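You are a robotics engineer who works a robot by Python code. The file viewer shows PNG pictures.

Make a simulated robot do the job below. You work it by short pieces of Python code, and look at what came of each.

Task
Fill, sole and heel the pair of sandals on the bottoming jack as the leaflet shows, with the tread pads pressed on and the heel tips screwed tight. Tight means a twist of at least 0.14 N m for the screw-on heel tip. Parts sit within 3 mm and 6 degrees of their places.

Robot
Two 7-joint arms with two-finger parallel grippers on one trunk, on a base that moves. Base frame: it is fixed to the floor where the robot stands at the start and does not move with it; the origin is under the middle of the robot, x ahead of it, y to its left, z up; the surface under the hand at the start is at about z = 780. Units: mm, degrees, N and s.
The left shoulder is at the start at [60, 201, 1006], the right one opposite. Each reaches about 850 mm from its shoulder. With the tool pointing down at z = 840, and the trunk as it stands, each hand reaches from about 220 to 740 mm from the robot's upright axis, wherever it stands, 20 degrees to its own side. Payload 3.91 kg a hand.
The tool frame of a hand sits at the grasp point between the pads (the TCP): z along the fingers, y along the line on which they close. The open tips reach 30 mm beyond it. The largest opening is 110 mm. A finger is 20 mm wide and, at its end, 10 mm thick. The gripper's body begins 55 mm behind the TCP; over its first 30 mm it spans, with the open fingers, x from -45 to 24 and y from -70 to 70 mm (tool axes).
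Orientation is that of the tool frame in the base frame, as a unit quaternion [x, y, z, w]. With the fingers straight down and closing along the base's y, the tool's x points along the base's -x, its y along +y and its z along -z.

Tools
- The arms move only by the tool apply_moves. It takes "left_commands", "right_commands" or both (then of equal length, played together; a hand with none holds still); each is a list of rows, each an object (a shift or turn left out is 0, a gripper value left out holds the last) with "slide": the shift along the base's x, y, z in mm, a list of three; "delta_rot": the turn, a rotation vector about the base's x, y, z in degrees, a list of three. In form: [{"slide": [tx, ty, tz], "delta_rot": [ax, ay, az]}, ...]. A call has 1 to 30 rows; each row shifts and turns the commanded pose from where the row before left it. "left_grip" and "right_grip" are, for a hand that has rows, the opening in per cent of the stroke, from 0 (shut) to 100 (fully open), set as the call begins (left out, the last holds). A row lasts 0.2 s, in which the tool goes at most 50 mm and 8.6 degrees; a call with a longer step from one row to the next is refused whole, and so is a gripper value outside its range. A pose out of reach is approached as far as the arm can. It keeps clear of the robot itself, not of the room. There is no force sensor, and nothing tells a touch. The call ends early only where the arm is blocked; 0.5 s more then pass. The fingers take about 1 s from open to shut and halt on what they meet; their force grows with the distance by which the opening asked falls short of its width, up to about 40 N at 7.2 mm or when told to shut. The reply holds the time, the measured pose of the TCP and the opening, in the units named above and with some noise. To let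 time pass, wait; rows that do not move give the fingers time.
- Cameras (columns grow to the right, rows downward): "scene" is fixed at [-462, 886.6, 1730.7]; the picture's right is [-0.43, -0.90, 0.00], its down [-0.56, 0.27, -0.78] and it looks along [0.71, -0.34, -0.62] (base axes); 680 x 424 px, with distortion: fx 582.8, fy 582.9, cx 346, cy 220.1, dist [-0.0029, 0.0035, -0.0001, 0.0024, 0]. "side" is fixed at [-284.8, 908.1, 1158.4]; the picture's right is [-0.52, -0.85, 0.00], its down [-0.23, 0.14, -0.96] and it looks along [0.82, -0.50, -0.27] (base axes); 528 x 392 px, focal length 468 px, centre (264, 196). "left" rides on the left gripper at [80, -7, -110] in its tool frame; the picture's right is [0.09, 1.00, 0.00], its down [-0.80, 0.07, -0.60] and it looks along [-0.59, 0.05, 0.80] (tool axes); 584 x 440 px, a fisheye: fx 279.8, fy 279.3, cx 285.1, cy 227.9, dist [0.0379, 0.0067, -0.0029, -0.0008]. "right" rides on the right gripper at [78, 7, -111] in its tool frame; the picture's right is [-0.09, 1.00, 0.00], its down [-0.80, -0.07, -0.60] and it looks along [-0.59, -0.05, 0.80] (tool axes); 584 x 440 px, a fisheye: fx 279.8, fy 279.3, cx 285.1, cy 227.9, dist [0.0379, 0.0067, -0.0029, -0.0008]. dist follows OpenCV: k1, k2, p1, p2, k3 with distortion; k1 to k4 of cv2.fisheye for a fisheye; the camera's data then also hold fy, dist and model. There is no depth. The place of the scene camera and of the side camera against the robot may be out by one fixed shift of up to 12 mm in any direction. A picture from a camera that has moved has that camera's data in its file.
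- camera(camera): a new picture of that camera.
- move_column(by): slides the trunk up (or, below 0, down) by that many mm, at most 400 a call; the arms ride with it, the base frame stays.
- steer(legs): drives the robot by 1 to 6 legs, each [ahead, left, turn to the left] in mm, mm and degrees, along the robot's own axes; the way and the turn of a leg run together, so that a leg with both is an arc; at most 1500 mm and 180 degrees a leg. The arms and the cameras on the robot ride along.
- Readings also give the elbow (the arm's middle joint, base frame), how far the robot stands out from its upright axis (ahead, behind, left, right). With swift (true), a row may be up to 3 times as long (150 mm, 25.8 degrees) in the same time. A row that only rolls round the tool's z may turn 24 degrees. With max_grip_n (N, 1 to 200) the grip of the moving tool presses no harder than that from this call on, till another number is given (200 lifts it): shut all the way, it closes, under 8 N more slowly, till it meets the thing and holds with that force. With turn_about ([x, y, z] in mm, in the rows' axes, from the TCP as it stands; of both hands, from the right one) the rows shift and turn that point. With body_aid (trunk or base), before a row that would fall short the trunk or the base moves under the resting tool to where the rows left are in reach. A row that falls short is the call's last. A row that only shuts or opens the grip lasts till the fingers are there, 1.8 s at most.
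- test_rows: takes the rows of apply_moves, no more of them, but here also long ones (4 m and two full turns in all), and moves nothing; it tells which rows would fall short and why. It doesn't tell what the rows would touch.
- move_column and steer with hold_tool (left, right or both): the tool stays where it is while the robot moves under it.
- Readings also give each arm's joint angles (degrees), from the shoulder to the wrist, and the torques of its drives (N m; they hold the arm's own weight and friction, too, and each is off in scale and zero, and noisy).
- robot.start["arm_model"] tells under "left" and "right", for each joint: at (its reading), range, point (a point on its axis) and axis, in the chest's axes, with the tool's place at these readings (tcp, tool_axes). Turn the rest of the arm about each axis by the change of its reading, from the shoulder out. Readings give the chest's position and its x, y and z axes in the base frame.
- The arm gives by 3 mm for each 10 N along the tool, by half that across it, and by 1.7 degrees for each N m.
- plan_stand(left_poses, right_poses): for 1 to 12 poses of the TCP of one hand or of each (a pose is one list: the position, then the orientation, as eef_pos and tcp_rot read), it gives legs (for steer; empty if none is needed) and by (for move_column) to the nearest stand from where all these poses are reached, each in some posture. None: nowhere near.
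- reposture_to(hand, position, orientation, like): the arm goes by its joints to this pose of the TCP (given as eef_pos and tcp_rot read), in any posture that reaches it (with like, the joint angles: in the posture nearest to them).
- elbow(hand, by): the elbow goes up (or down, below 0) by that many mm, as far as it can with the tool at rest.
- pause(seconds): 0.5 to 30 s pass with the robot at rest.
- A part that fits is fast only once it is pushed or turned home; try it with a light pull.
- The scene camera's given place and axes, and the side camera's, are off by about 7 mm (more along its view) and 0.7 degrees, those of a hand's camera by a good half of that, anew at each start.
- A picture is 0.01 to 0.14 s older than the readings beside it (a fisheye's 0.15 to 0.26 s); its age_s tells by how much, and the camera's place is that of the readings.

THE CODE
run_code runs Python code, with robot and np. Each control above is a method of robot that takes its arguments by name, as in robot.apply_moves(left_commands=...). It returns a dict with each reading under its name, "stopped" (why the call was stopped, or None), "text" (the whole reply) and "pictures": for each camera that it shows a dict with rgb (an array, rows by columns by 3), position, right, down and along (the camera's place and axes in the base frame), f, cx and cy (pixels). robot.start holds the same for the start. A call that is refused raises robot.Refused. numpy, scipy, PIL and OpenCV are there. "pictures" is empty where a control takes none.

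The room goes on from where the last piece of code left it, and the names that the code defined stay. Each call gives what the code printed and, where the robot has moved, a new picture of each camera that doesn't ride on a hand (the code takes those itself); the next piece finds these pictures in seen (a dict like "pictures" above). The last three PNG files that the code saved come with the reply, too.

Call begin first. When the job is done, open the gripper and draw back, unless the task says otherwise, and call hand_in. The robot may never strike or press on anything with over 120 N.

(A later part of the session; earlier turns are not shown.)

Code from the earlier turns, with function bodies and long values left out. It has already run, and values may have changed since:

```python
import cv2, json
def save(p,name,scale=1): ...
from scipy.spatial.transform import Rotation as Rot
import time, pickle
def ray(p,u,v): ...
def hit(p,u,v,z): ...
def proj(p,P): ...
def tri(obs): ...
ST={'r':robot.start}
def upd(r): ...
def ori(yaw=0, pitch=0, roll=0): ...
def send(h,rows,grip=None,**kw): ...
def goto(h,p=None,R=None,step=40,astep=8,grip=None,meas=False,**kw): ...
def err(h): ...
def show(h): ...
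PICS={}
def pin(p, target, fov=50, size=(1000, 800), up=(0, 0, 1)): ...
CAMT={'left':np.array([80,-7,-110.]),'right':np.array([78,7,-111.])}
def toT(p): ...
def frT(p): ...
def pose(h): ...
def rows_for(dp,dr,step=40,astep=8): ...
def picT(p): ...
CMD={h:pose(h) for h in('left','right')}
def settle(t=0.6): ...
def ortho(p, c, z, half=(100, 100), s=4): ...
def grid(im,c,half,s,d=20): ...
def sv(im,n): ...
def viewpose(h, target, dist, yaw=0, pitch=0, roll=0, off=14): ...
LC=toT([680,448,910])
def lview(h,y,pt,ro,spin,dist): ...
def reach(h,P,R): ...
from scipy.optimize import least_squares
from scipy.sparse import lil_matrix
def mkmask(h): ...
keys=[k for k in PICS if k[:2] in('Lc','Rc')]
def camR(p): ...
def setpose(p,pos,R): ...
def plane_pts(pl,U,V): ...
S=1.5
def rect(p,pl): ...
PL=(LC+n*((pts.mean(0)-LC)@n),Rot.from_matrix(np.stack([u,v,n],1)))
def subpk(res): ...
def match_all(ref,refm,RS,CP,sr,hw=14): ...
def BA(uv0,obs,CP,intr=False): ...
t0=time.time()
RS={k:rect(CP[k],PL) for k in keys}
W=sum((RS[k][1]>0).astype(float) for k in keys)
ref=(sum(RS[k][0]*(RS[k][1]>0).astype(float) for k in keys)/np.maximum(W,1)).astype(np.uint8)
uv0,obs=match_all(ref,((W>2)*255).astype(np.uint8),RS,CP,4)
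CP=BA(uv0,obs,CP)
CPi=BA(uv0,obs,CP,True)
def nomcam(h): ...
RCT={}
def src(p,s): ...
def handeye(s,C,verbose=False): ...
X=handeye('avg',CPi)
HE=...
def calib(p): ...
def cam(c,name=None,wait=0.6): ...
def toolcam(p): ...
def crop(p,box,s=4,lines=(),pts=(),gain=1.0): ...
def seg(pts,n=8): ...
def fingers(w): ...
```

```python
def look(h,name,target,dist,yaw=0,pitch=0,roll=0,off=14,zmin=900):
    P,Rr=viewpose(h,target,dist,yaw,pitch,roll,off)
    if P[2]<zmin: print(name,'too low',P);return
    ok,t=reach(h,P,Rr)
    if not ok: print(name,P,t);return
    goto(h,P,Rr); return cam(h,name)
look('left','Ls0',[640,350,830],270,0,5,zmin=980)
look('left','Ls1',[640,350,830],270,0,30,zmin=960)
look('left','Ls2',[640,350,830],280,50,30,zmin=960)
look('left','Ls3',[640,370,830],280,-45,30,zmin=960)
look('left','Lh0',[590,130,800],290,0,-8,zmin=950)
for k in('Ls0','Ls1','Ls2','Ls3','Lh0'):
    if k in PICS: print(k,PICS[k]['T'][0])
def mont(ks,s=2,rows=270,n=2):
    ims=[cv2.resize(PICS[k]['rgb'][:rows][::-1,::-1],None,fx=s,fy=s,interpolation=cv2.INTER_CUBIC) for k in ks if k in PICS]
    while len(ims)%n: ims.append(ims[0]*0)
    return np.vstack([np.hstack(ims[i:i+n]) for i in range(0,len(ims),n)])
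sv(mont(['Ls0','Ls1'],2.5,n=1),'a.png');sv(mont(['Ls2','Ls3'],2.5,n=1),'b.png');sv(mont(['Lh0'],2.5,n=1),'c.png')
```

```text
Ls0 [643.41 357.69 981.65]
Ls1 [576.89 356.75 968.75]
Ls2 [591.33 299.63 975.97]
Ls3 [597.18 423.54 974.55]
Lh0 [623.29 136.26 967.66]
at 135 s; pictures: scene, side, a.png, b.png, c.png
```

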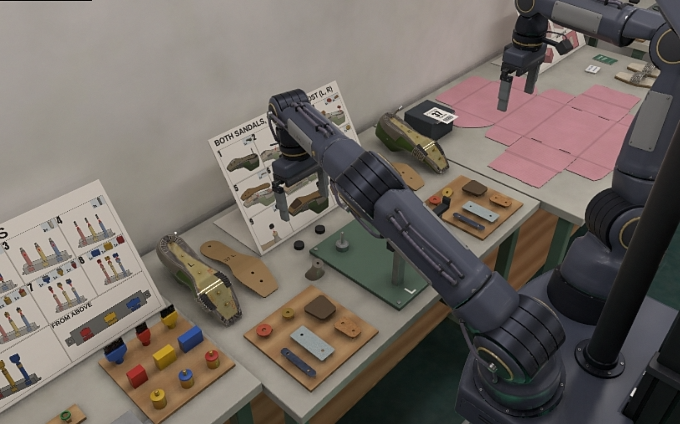

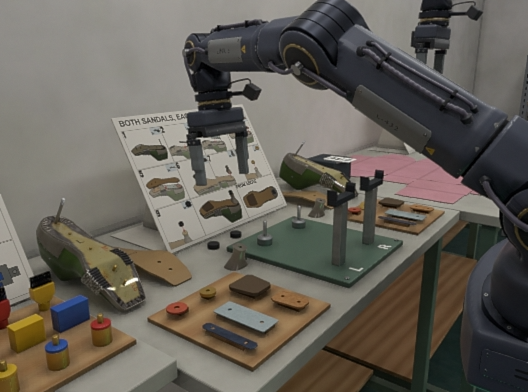

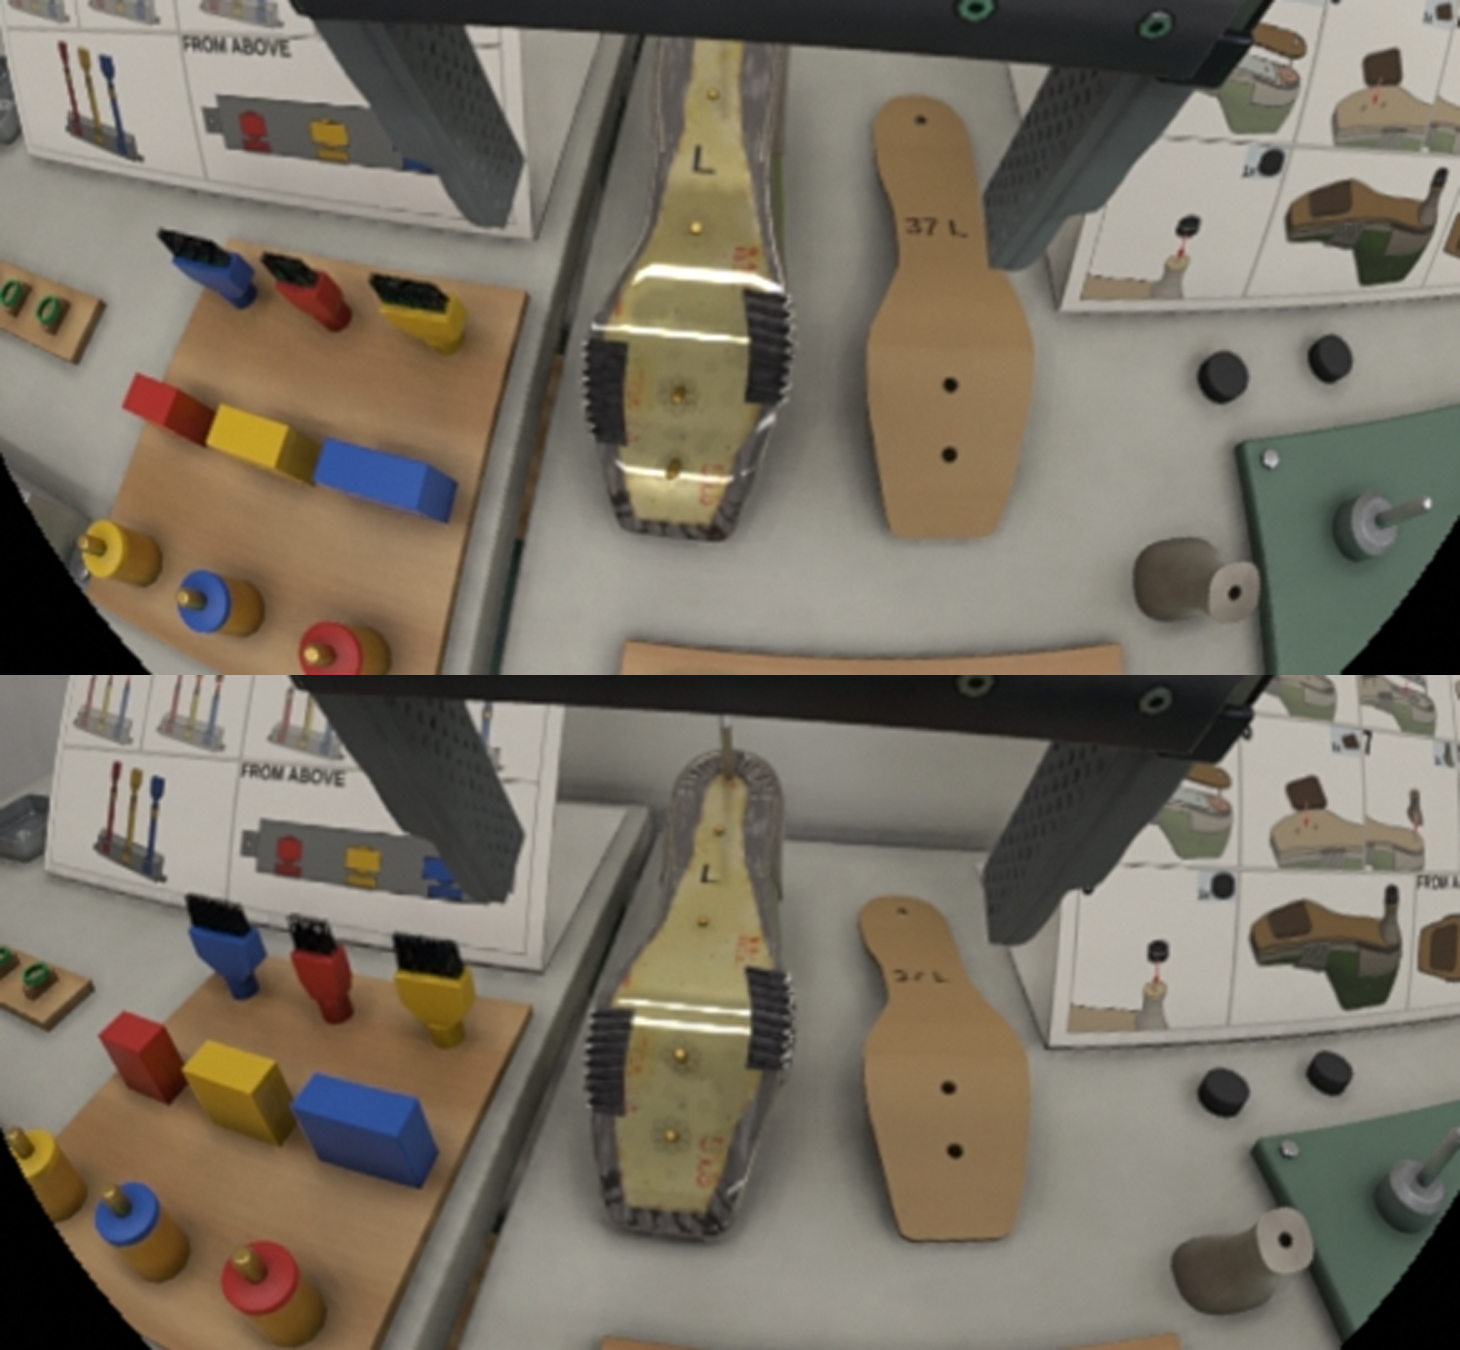

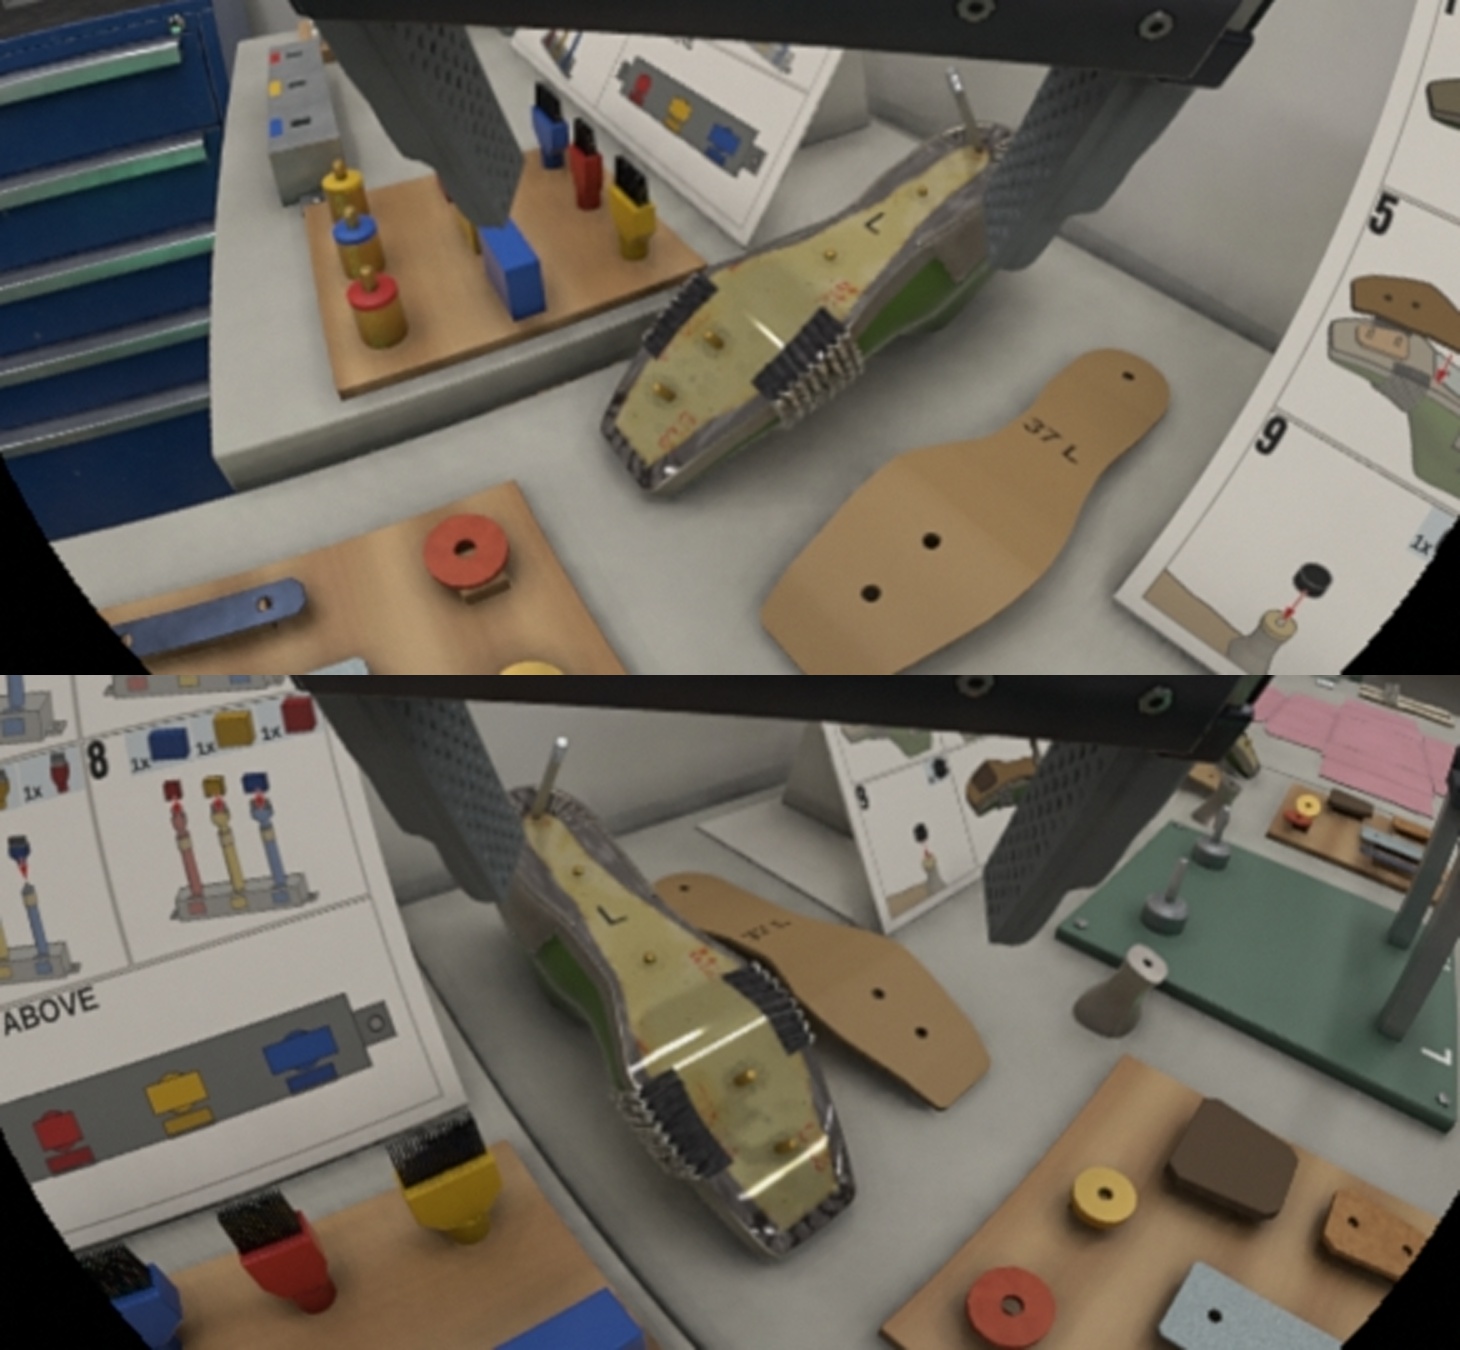

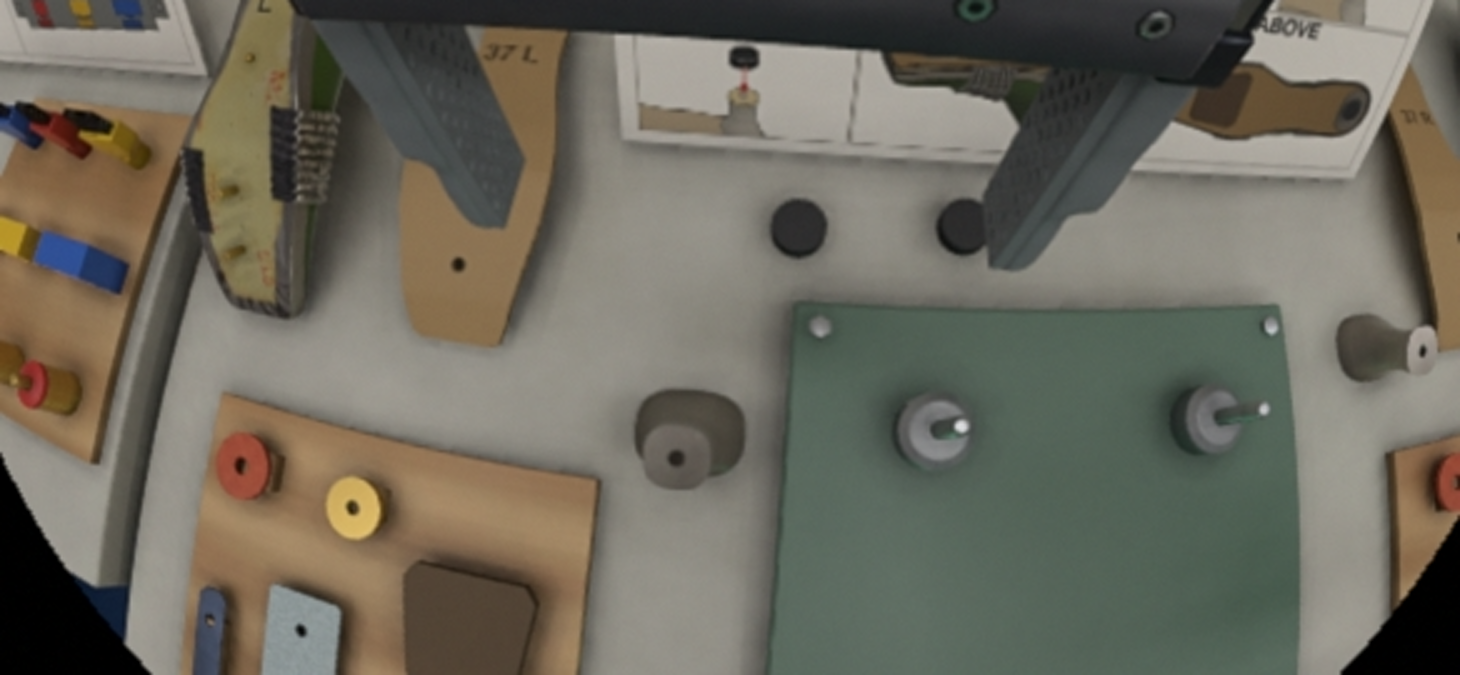

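```python
def mp(k,X,Y,s=2.5,rows=270):
    Y=Y%(rows*s); return (PICS[k],583.5-(X+.5)/s,rows-.5-(Y+.5)/s)
def T3(n,**kw):
    Xp,e=tri([mp(k,*v) for k,v in kw.items()]);print(n,Xp,e);return Xp
FL={}
FL['rodtop']=T3('rodtop',Ls2=(953,73),Ls3=(561,742))
FL['rodbase']=T3('rodbase',Ls1=(728,780),Ls2=(977,150),Ls3=(540,813))
FL['w2']=T3('w2',Ls0=(713,94),Ls1=(719,831),Ls2=(922,190),Ls3=(578,871))
FL['w1']=T3('w1',Ls0=(696,228),Ls1=(703,921),Ls2=(829,254),Ls3=(650,957))
FL['f2']=T3('f2',Ls0=(679,398),Ls1=(680,1054),Ls2=(707,335),Ls3=(750,1074))
FL['f1']=T3('f1',Ls0=(671,475),Ls1=(670,1135),Ls2=(657,386),Ls3=(792,1142))
s2=T3('s2',Ls0=(950,384),Ls1=(948,1087),Ls2=(932,541),Ls3=(878,993))
s1=T3('s1',Ls0=(949,455),Ls1=(955,1151),Ls2=(871,593),Ls3=(921,1032),Lh0=(458,264))
s3=T3('s3',Ls0=(921,120),Ls1=(902,911),Ls2=(1128,376),Ls3=(684,888))
T3('heel',Ls0=(1235,592),Ls1=(1285,1240),Ls3=(1148,962),Lh0=(676,458))
T3('spL',Ls0=(1427,504),Ls3=(1183,860),Lh0=(960,427))
T3('screw',Ls0=(1271,459),Ls1=(1290,1149),Ls3=(1081,924),Lh0=(820,326))
T3('yellow',Ls3=(1105,1193),Lh0=(352,508))
T3('toeR',Ls0=(997,536),Ls1=(1015,1237),Lh0=(499,345))
goto('left',[560,130,1060],ori(0,-8))
look('left','J0',[470,20,850],330,0,-10,zmin=1000)
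look('left','J1',[470,40,850],330,-60,25,zmin=1000)
look('left','J2',[450,40,860],330,-85,45,zmin=950)
look('left','J3',[480,20,860],330,0,25,zmin=1000)
sv(mont(['J0','J1'],2.5,n=1),'a.png');sv(mont(['J2','J3'],2.5,n=1),'b.png')
```

```text
rodtop [766.26 381.13 929.14] [[0.0, -0.0], [0.0, 0.0]]
rodbase [797.05 380.85 881.06] [[-0.5, 1.4], [0.3, -0.3], [0.1, -1.2]]
w2 [757.23 381.64 869.74] [[-0.1, 0.4], [0.2, 0.4], [0.4, -0.8], [-0.1, 0.2]]
w1 [699.02 381.47 856.95] [[-0.3, 0.3], [0.3, 0.4], [0.2, -0.3], [-0.2, -0.2]]
f2 [636.17 381.11 841.39] [[0.4, 0.2], [0.1, 0.6], [-0.2, -0.3], [-0.6, -0.4]]
f1 [611.8  381.38 824.79] [[-0.5, 0.8], [0.4, 0.8], [0.4, -0.3], [-0.7, -0.7]]
s2 [661.87 272.16 803.62] [[-0.5, 0.5], [0.2, 0.1], [0.5, -0.1], [-0.1, -0.2]]
s1 [632.97 271.51 796.01] [[-0.8, 0.8], [0.2, -0.1], [-0.2, -1.1], [-0.1, -0.5], [1.1, 0.4]]
s3 [825.13 272.29 785.06] [[-0.0, 0.4], [0.1, 0.2], [0.3, -0.6], [-0.1, 0.1]]
heel [563.06 159.83 819.47] [[-0.8, 0.6], [-0.3, -0.4], [0.1, -0.4], [0.6, 0.3]]
spL [579.4   60.36 839.1 ] [[-0.4, 0.7], [-0.4, -0.4], [0.4, 0.3]]
screw [622.41 107.76 791.74] [[-0.3, 0.7], [0.0, -0.8], [0.1, 0.2], [0.3, -0.3]]
yellow [516.83 296.54 800.18] [[-0.7, -0.3], [-0.0, 0.7]]
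toeR [600.1  248.22 782.02] [[-0.2, 0.7], [0.3, 0.1], [0.0, -0.8]]
at 146 s; pictures: scene, side, a.png, b.png
```

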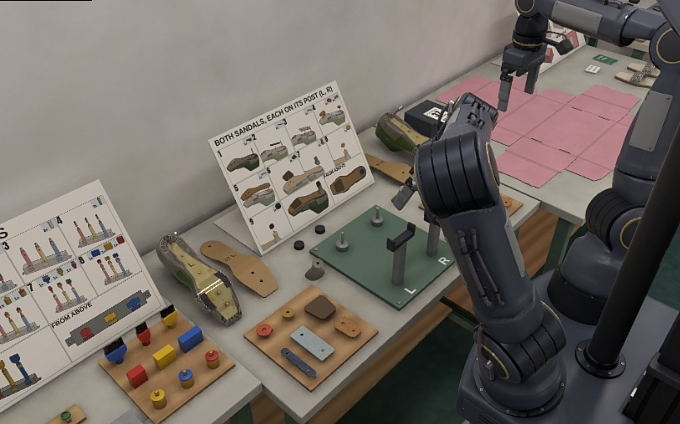

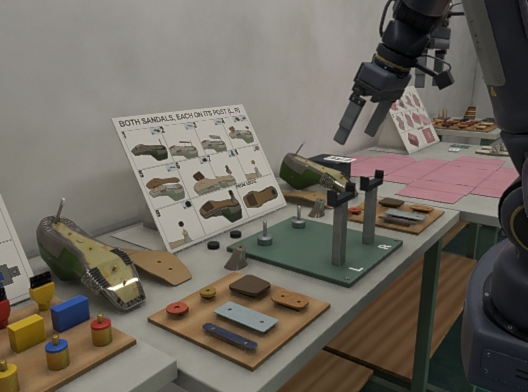

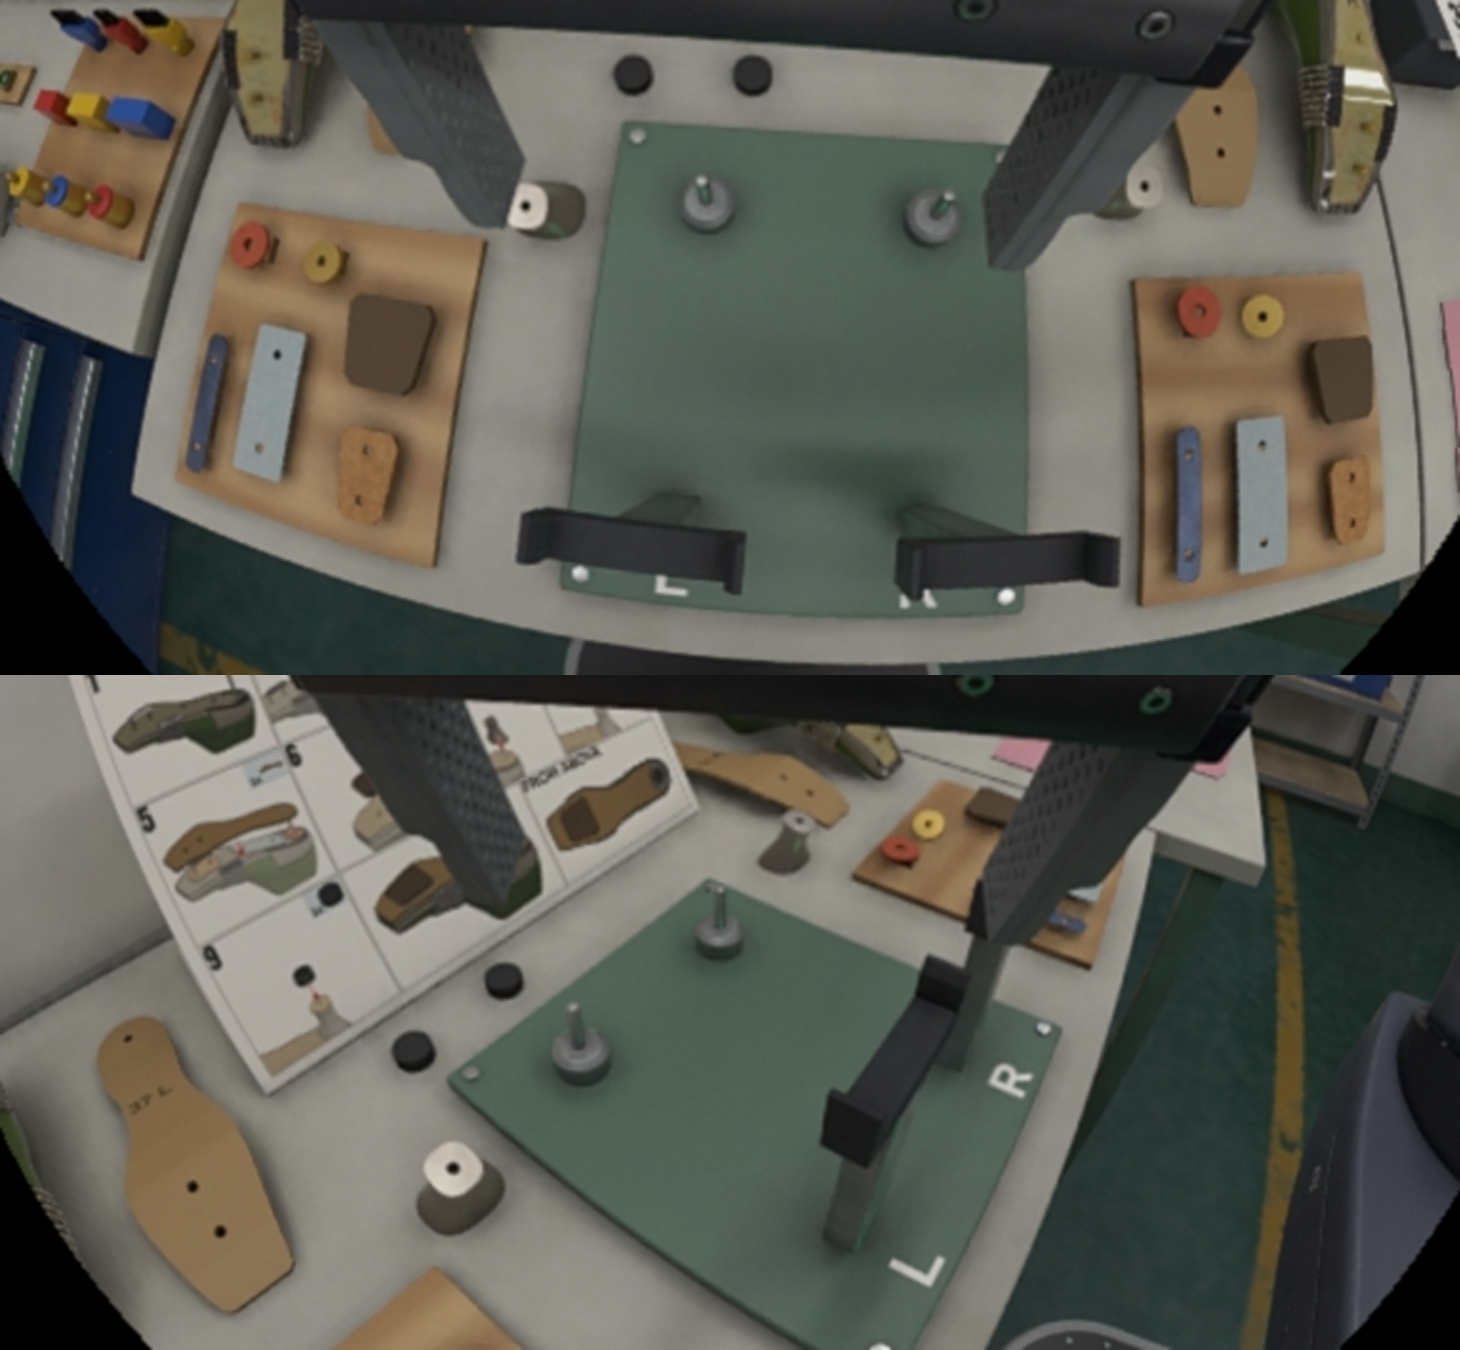

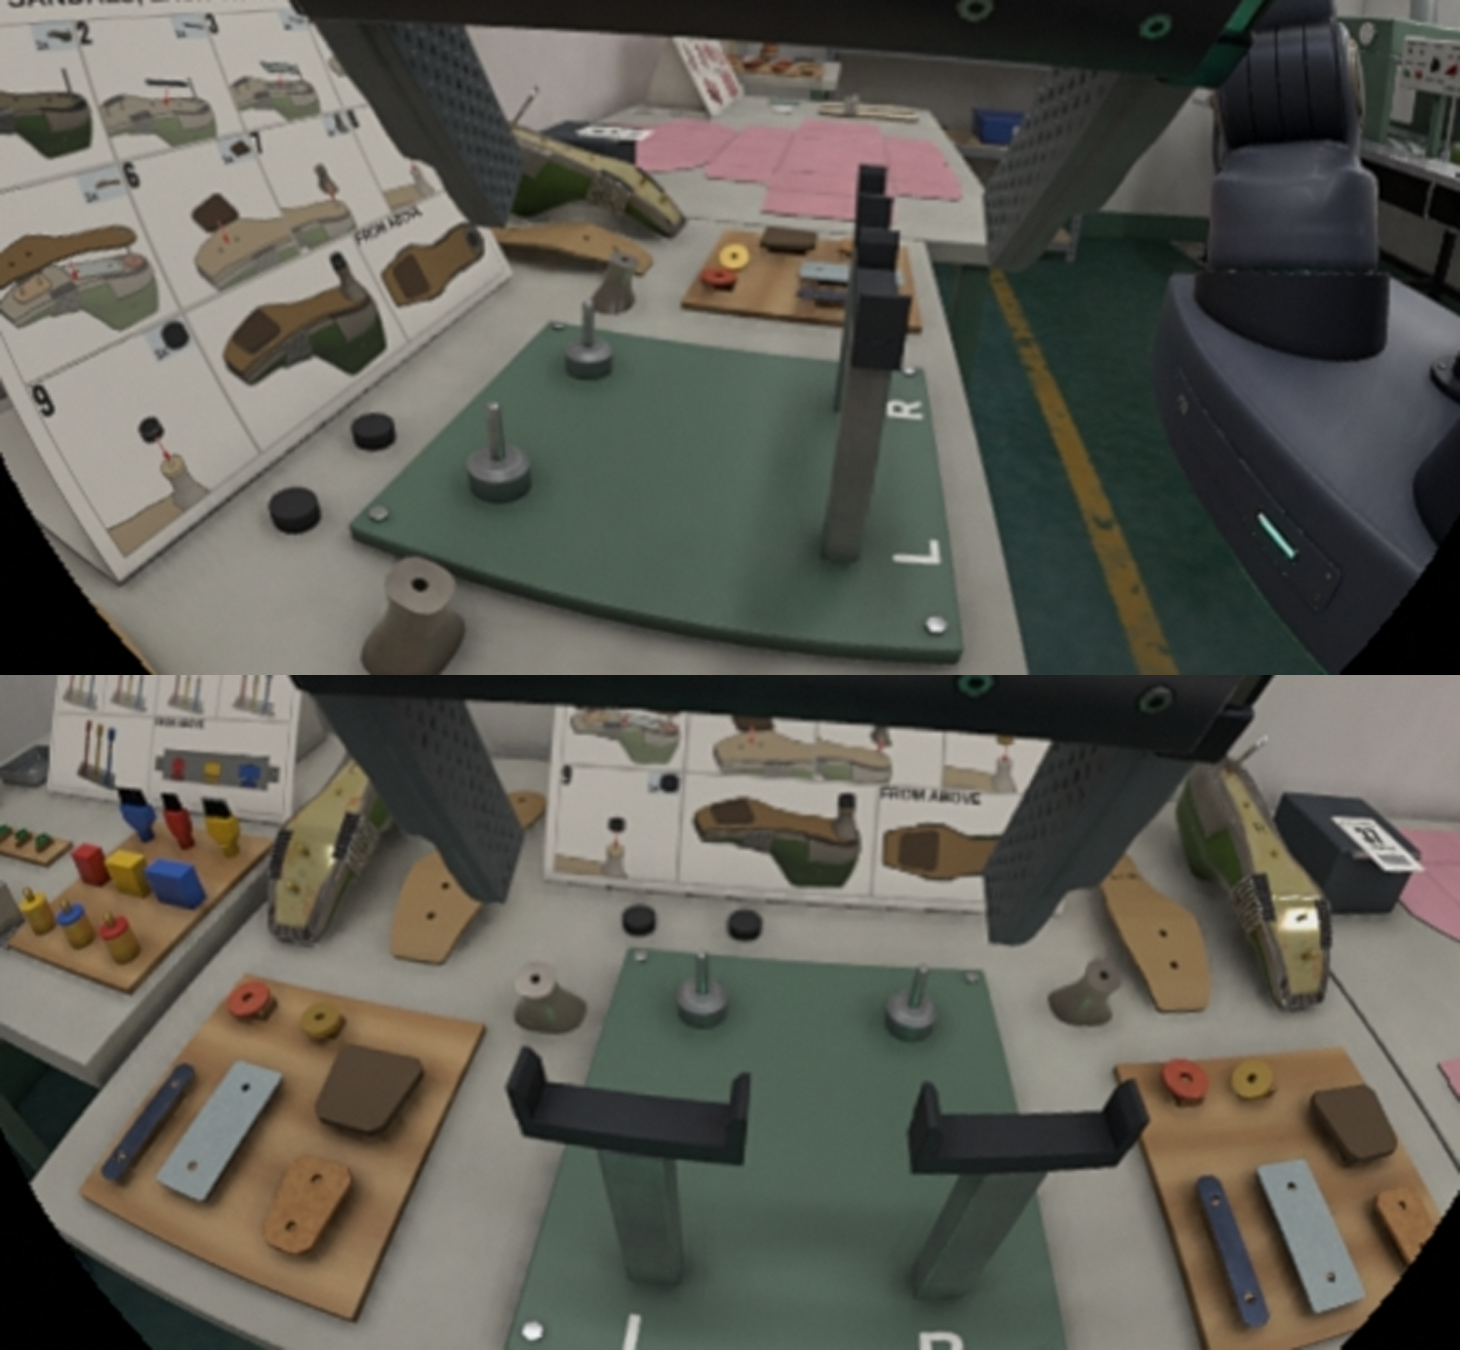

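```python
T3('spL',Lh0=(960,427),J0=(702,181),J1=(573,1008),J2=(493,406),J3=(702,955))
T3('spR',Lh0=(1263,409),J0=(949,197),J1=(720,889),J2=(587,304),J3=(923,968))
T3('colL',Lh0=(939,429),J0=(706,200),J1=(579,1048),J2=(497,459),J3=(702,996))
T3('scrNL',J0=(580,573),J2=(936,624),J3=(533,1330))
T3('scrNR',J0=(1006,596),J1=(1043,1028),J2=(910,370))
T3('cradL inner-right top front',J0=(724,590),J3=(732,1098))
T3('cradL outer-right top front',J0=(742,592),J3=(749,1098))
T3('cradL outer-left top front',J0=(517,558),J3=(507,1089),J2=(908,296),J1=(868,1128))
T3('cradL outer-left top back',J0=(524,514),J3=(517,1048),J2=(857,290),J1=(826,1097))
T3('cradL outer-left bottom front',J3=(517,1143),J2=(901,368),J1=(864,1163))
goto('left',[400,330,1130],ori(0,0))
goto('right',[450,-300,1060],ori(0,0))
for i,(y,pt,ro) in enumerate([(0,-14,0),(0,20,0),(-45,5,0),(40,5,0)]):
    look('right','Rt%d'%i,[440,-290,790],270,y,pt,ro)
goto('right',[520,-300,1020],ori(0,0))
look('right','Rs0',[640,-340,830],270,0,5,zmin=970)
look('right','Rs1',[640,-340,830],270,0,30,zmin=960)
look('right','Rs2',[640,-340,830],280,-50,30,zmin=960)
look('right','Rs3',[640,-360,830],280,45,30,zmin=960)
look('right','Rh0',[590,-130,800],290,0,-8,zmin=950)
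sv(mont(['Rs0','Rs1'],2.5,n=1),'a.png');sv(mont(['Rs2','Rs3'],2.5,n=1),'b.png');sv(mont(['Rh0','Rt0'],2.5,n=1),'c.png')
```

```text
spL [577.65  59.92 839.75] [[-0.3, -1.6], [-0.3, 0.0], [0.5, 0.3], [0.4, -0.9], [-0.2, 0.5]]
spR [578.24 -69.63 839.38] [[-0.0, -1.4], [-0.2, 0.5], [0.4, -0.0], [0.3, -0.1], [-0.3, -0.1]]
colL [578.35  59.8  806.3 ] [[0.5, -1.7], [-0.6, -0.1], [0.1, 0.4], [0.2, -1.4], [-0.5, 1.3]]
scrNL [365.9  107.44 795.67] [[-0.2, -0.1], [-0.2, -0.2], [-0.0, 0.4]]
scrNR [ 365.81 -116.93  794.97] [[0.0, -0.3], [0.1, 0.2], [0.1, -0.1]]
cradL inner-right top front [401.27  27.91 946.5 ] [[-0.2, -0.0], [0.2, 0.0]]
cradL outer-right top front [401.29  22.62 947.23] [[0.3, 0.0], [-0.3, -0.0]]
cradL outer-left top front [400.12  98.15 939.49] [[0.6, 0.1], [0.3, 2.0], [-0.1, -2.9], [-2.5, 2.1]]
cradL outer-left top back [416.1   97.88 940.89] [[1.5, 0.3], [-1.9, 1.7], [-1.7, -2.0], [-0.5, 0.9]]
cradL outer-left bottom front [398.17  97.28 913.45] [[-2.0, 3.3], [-1.0, -0.7], [-1.6, -2.3]]
at 173 s; pictures: scene, side, a.png, b.png, c.png
```

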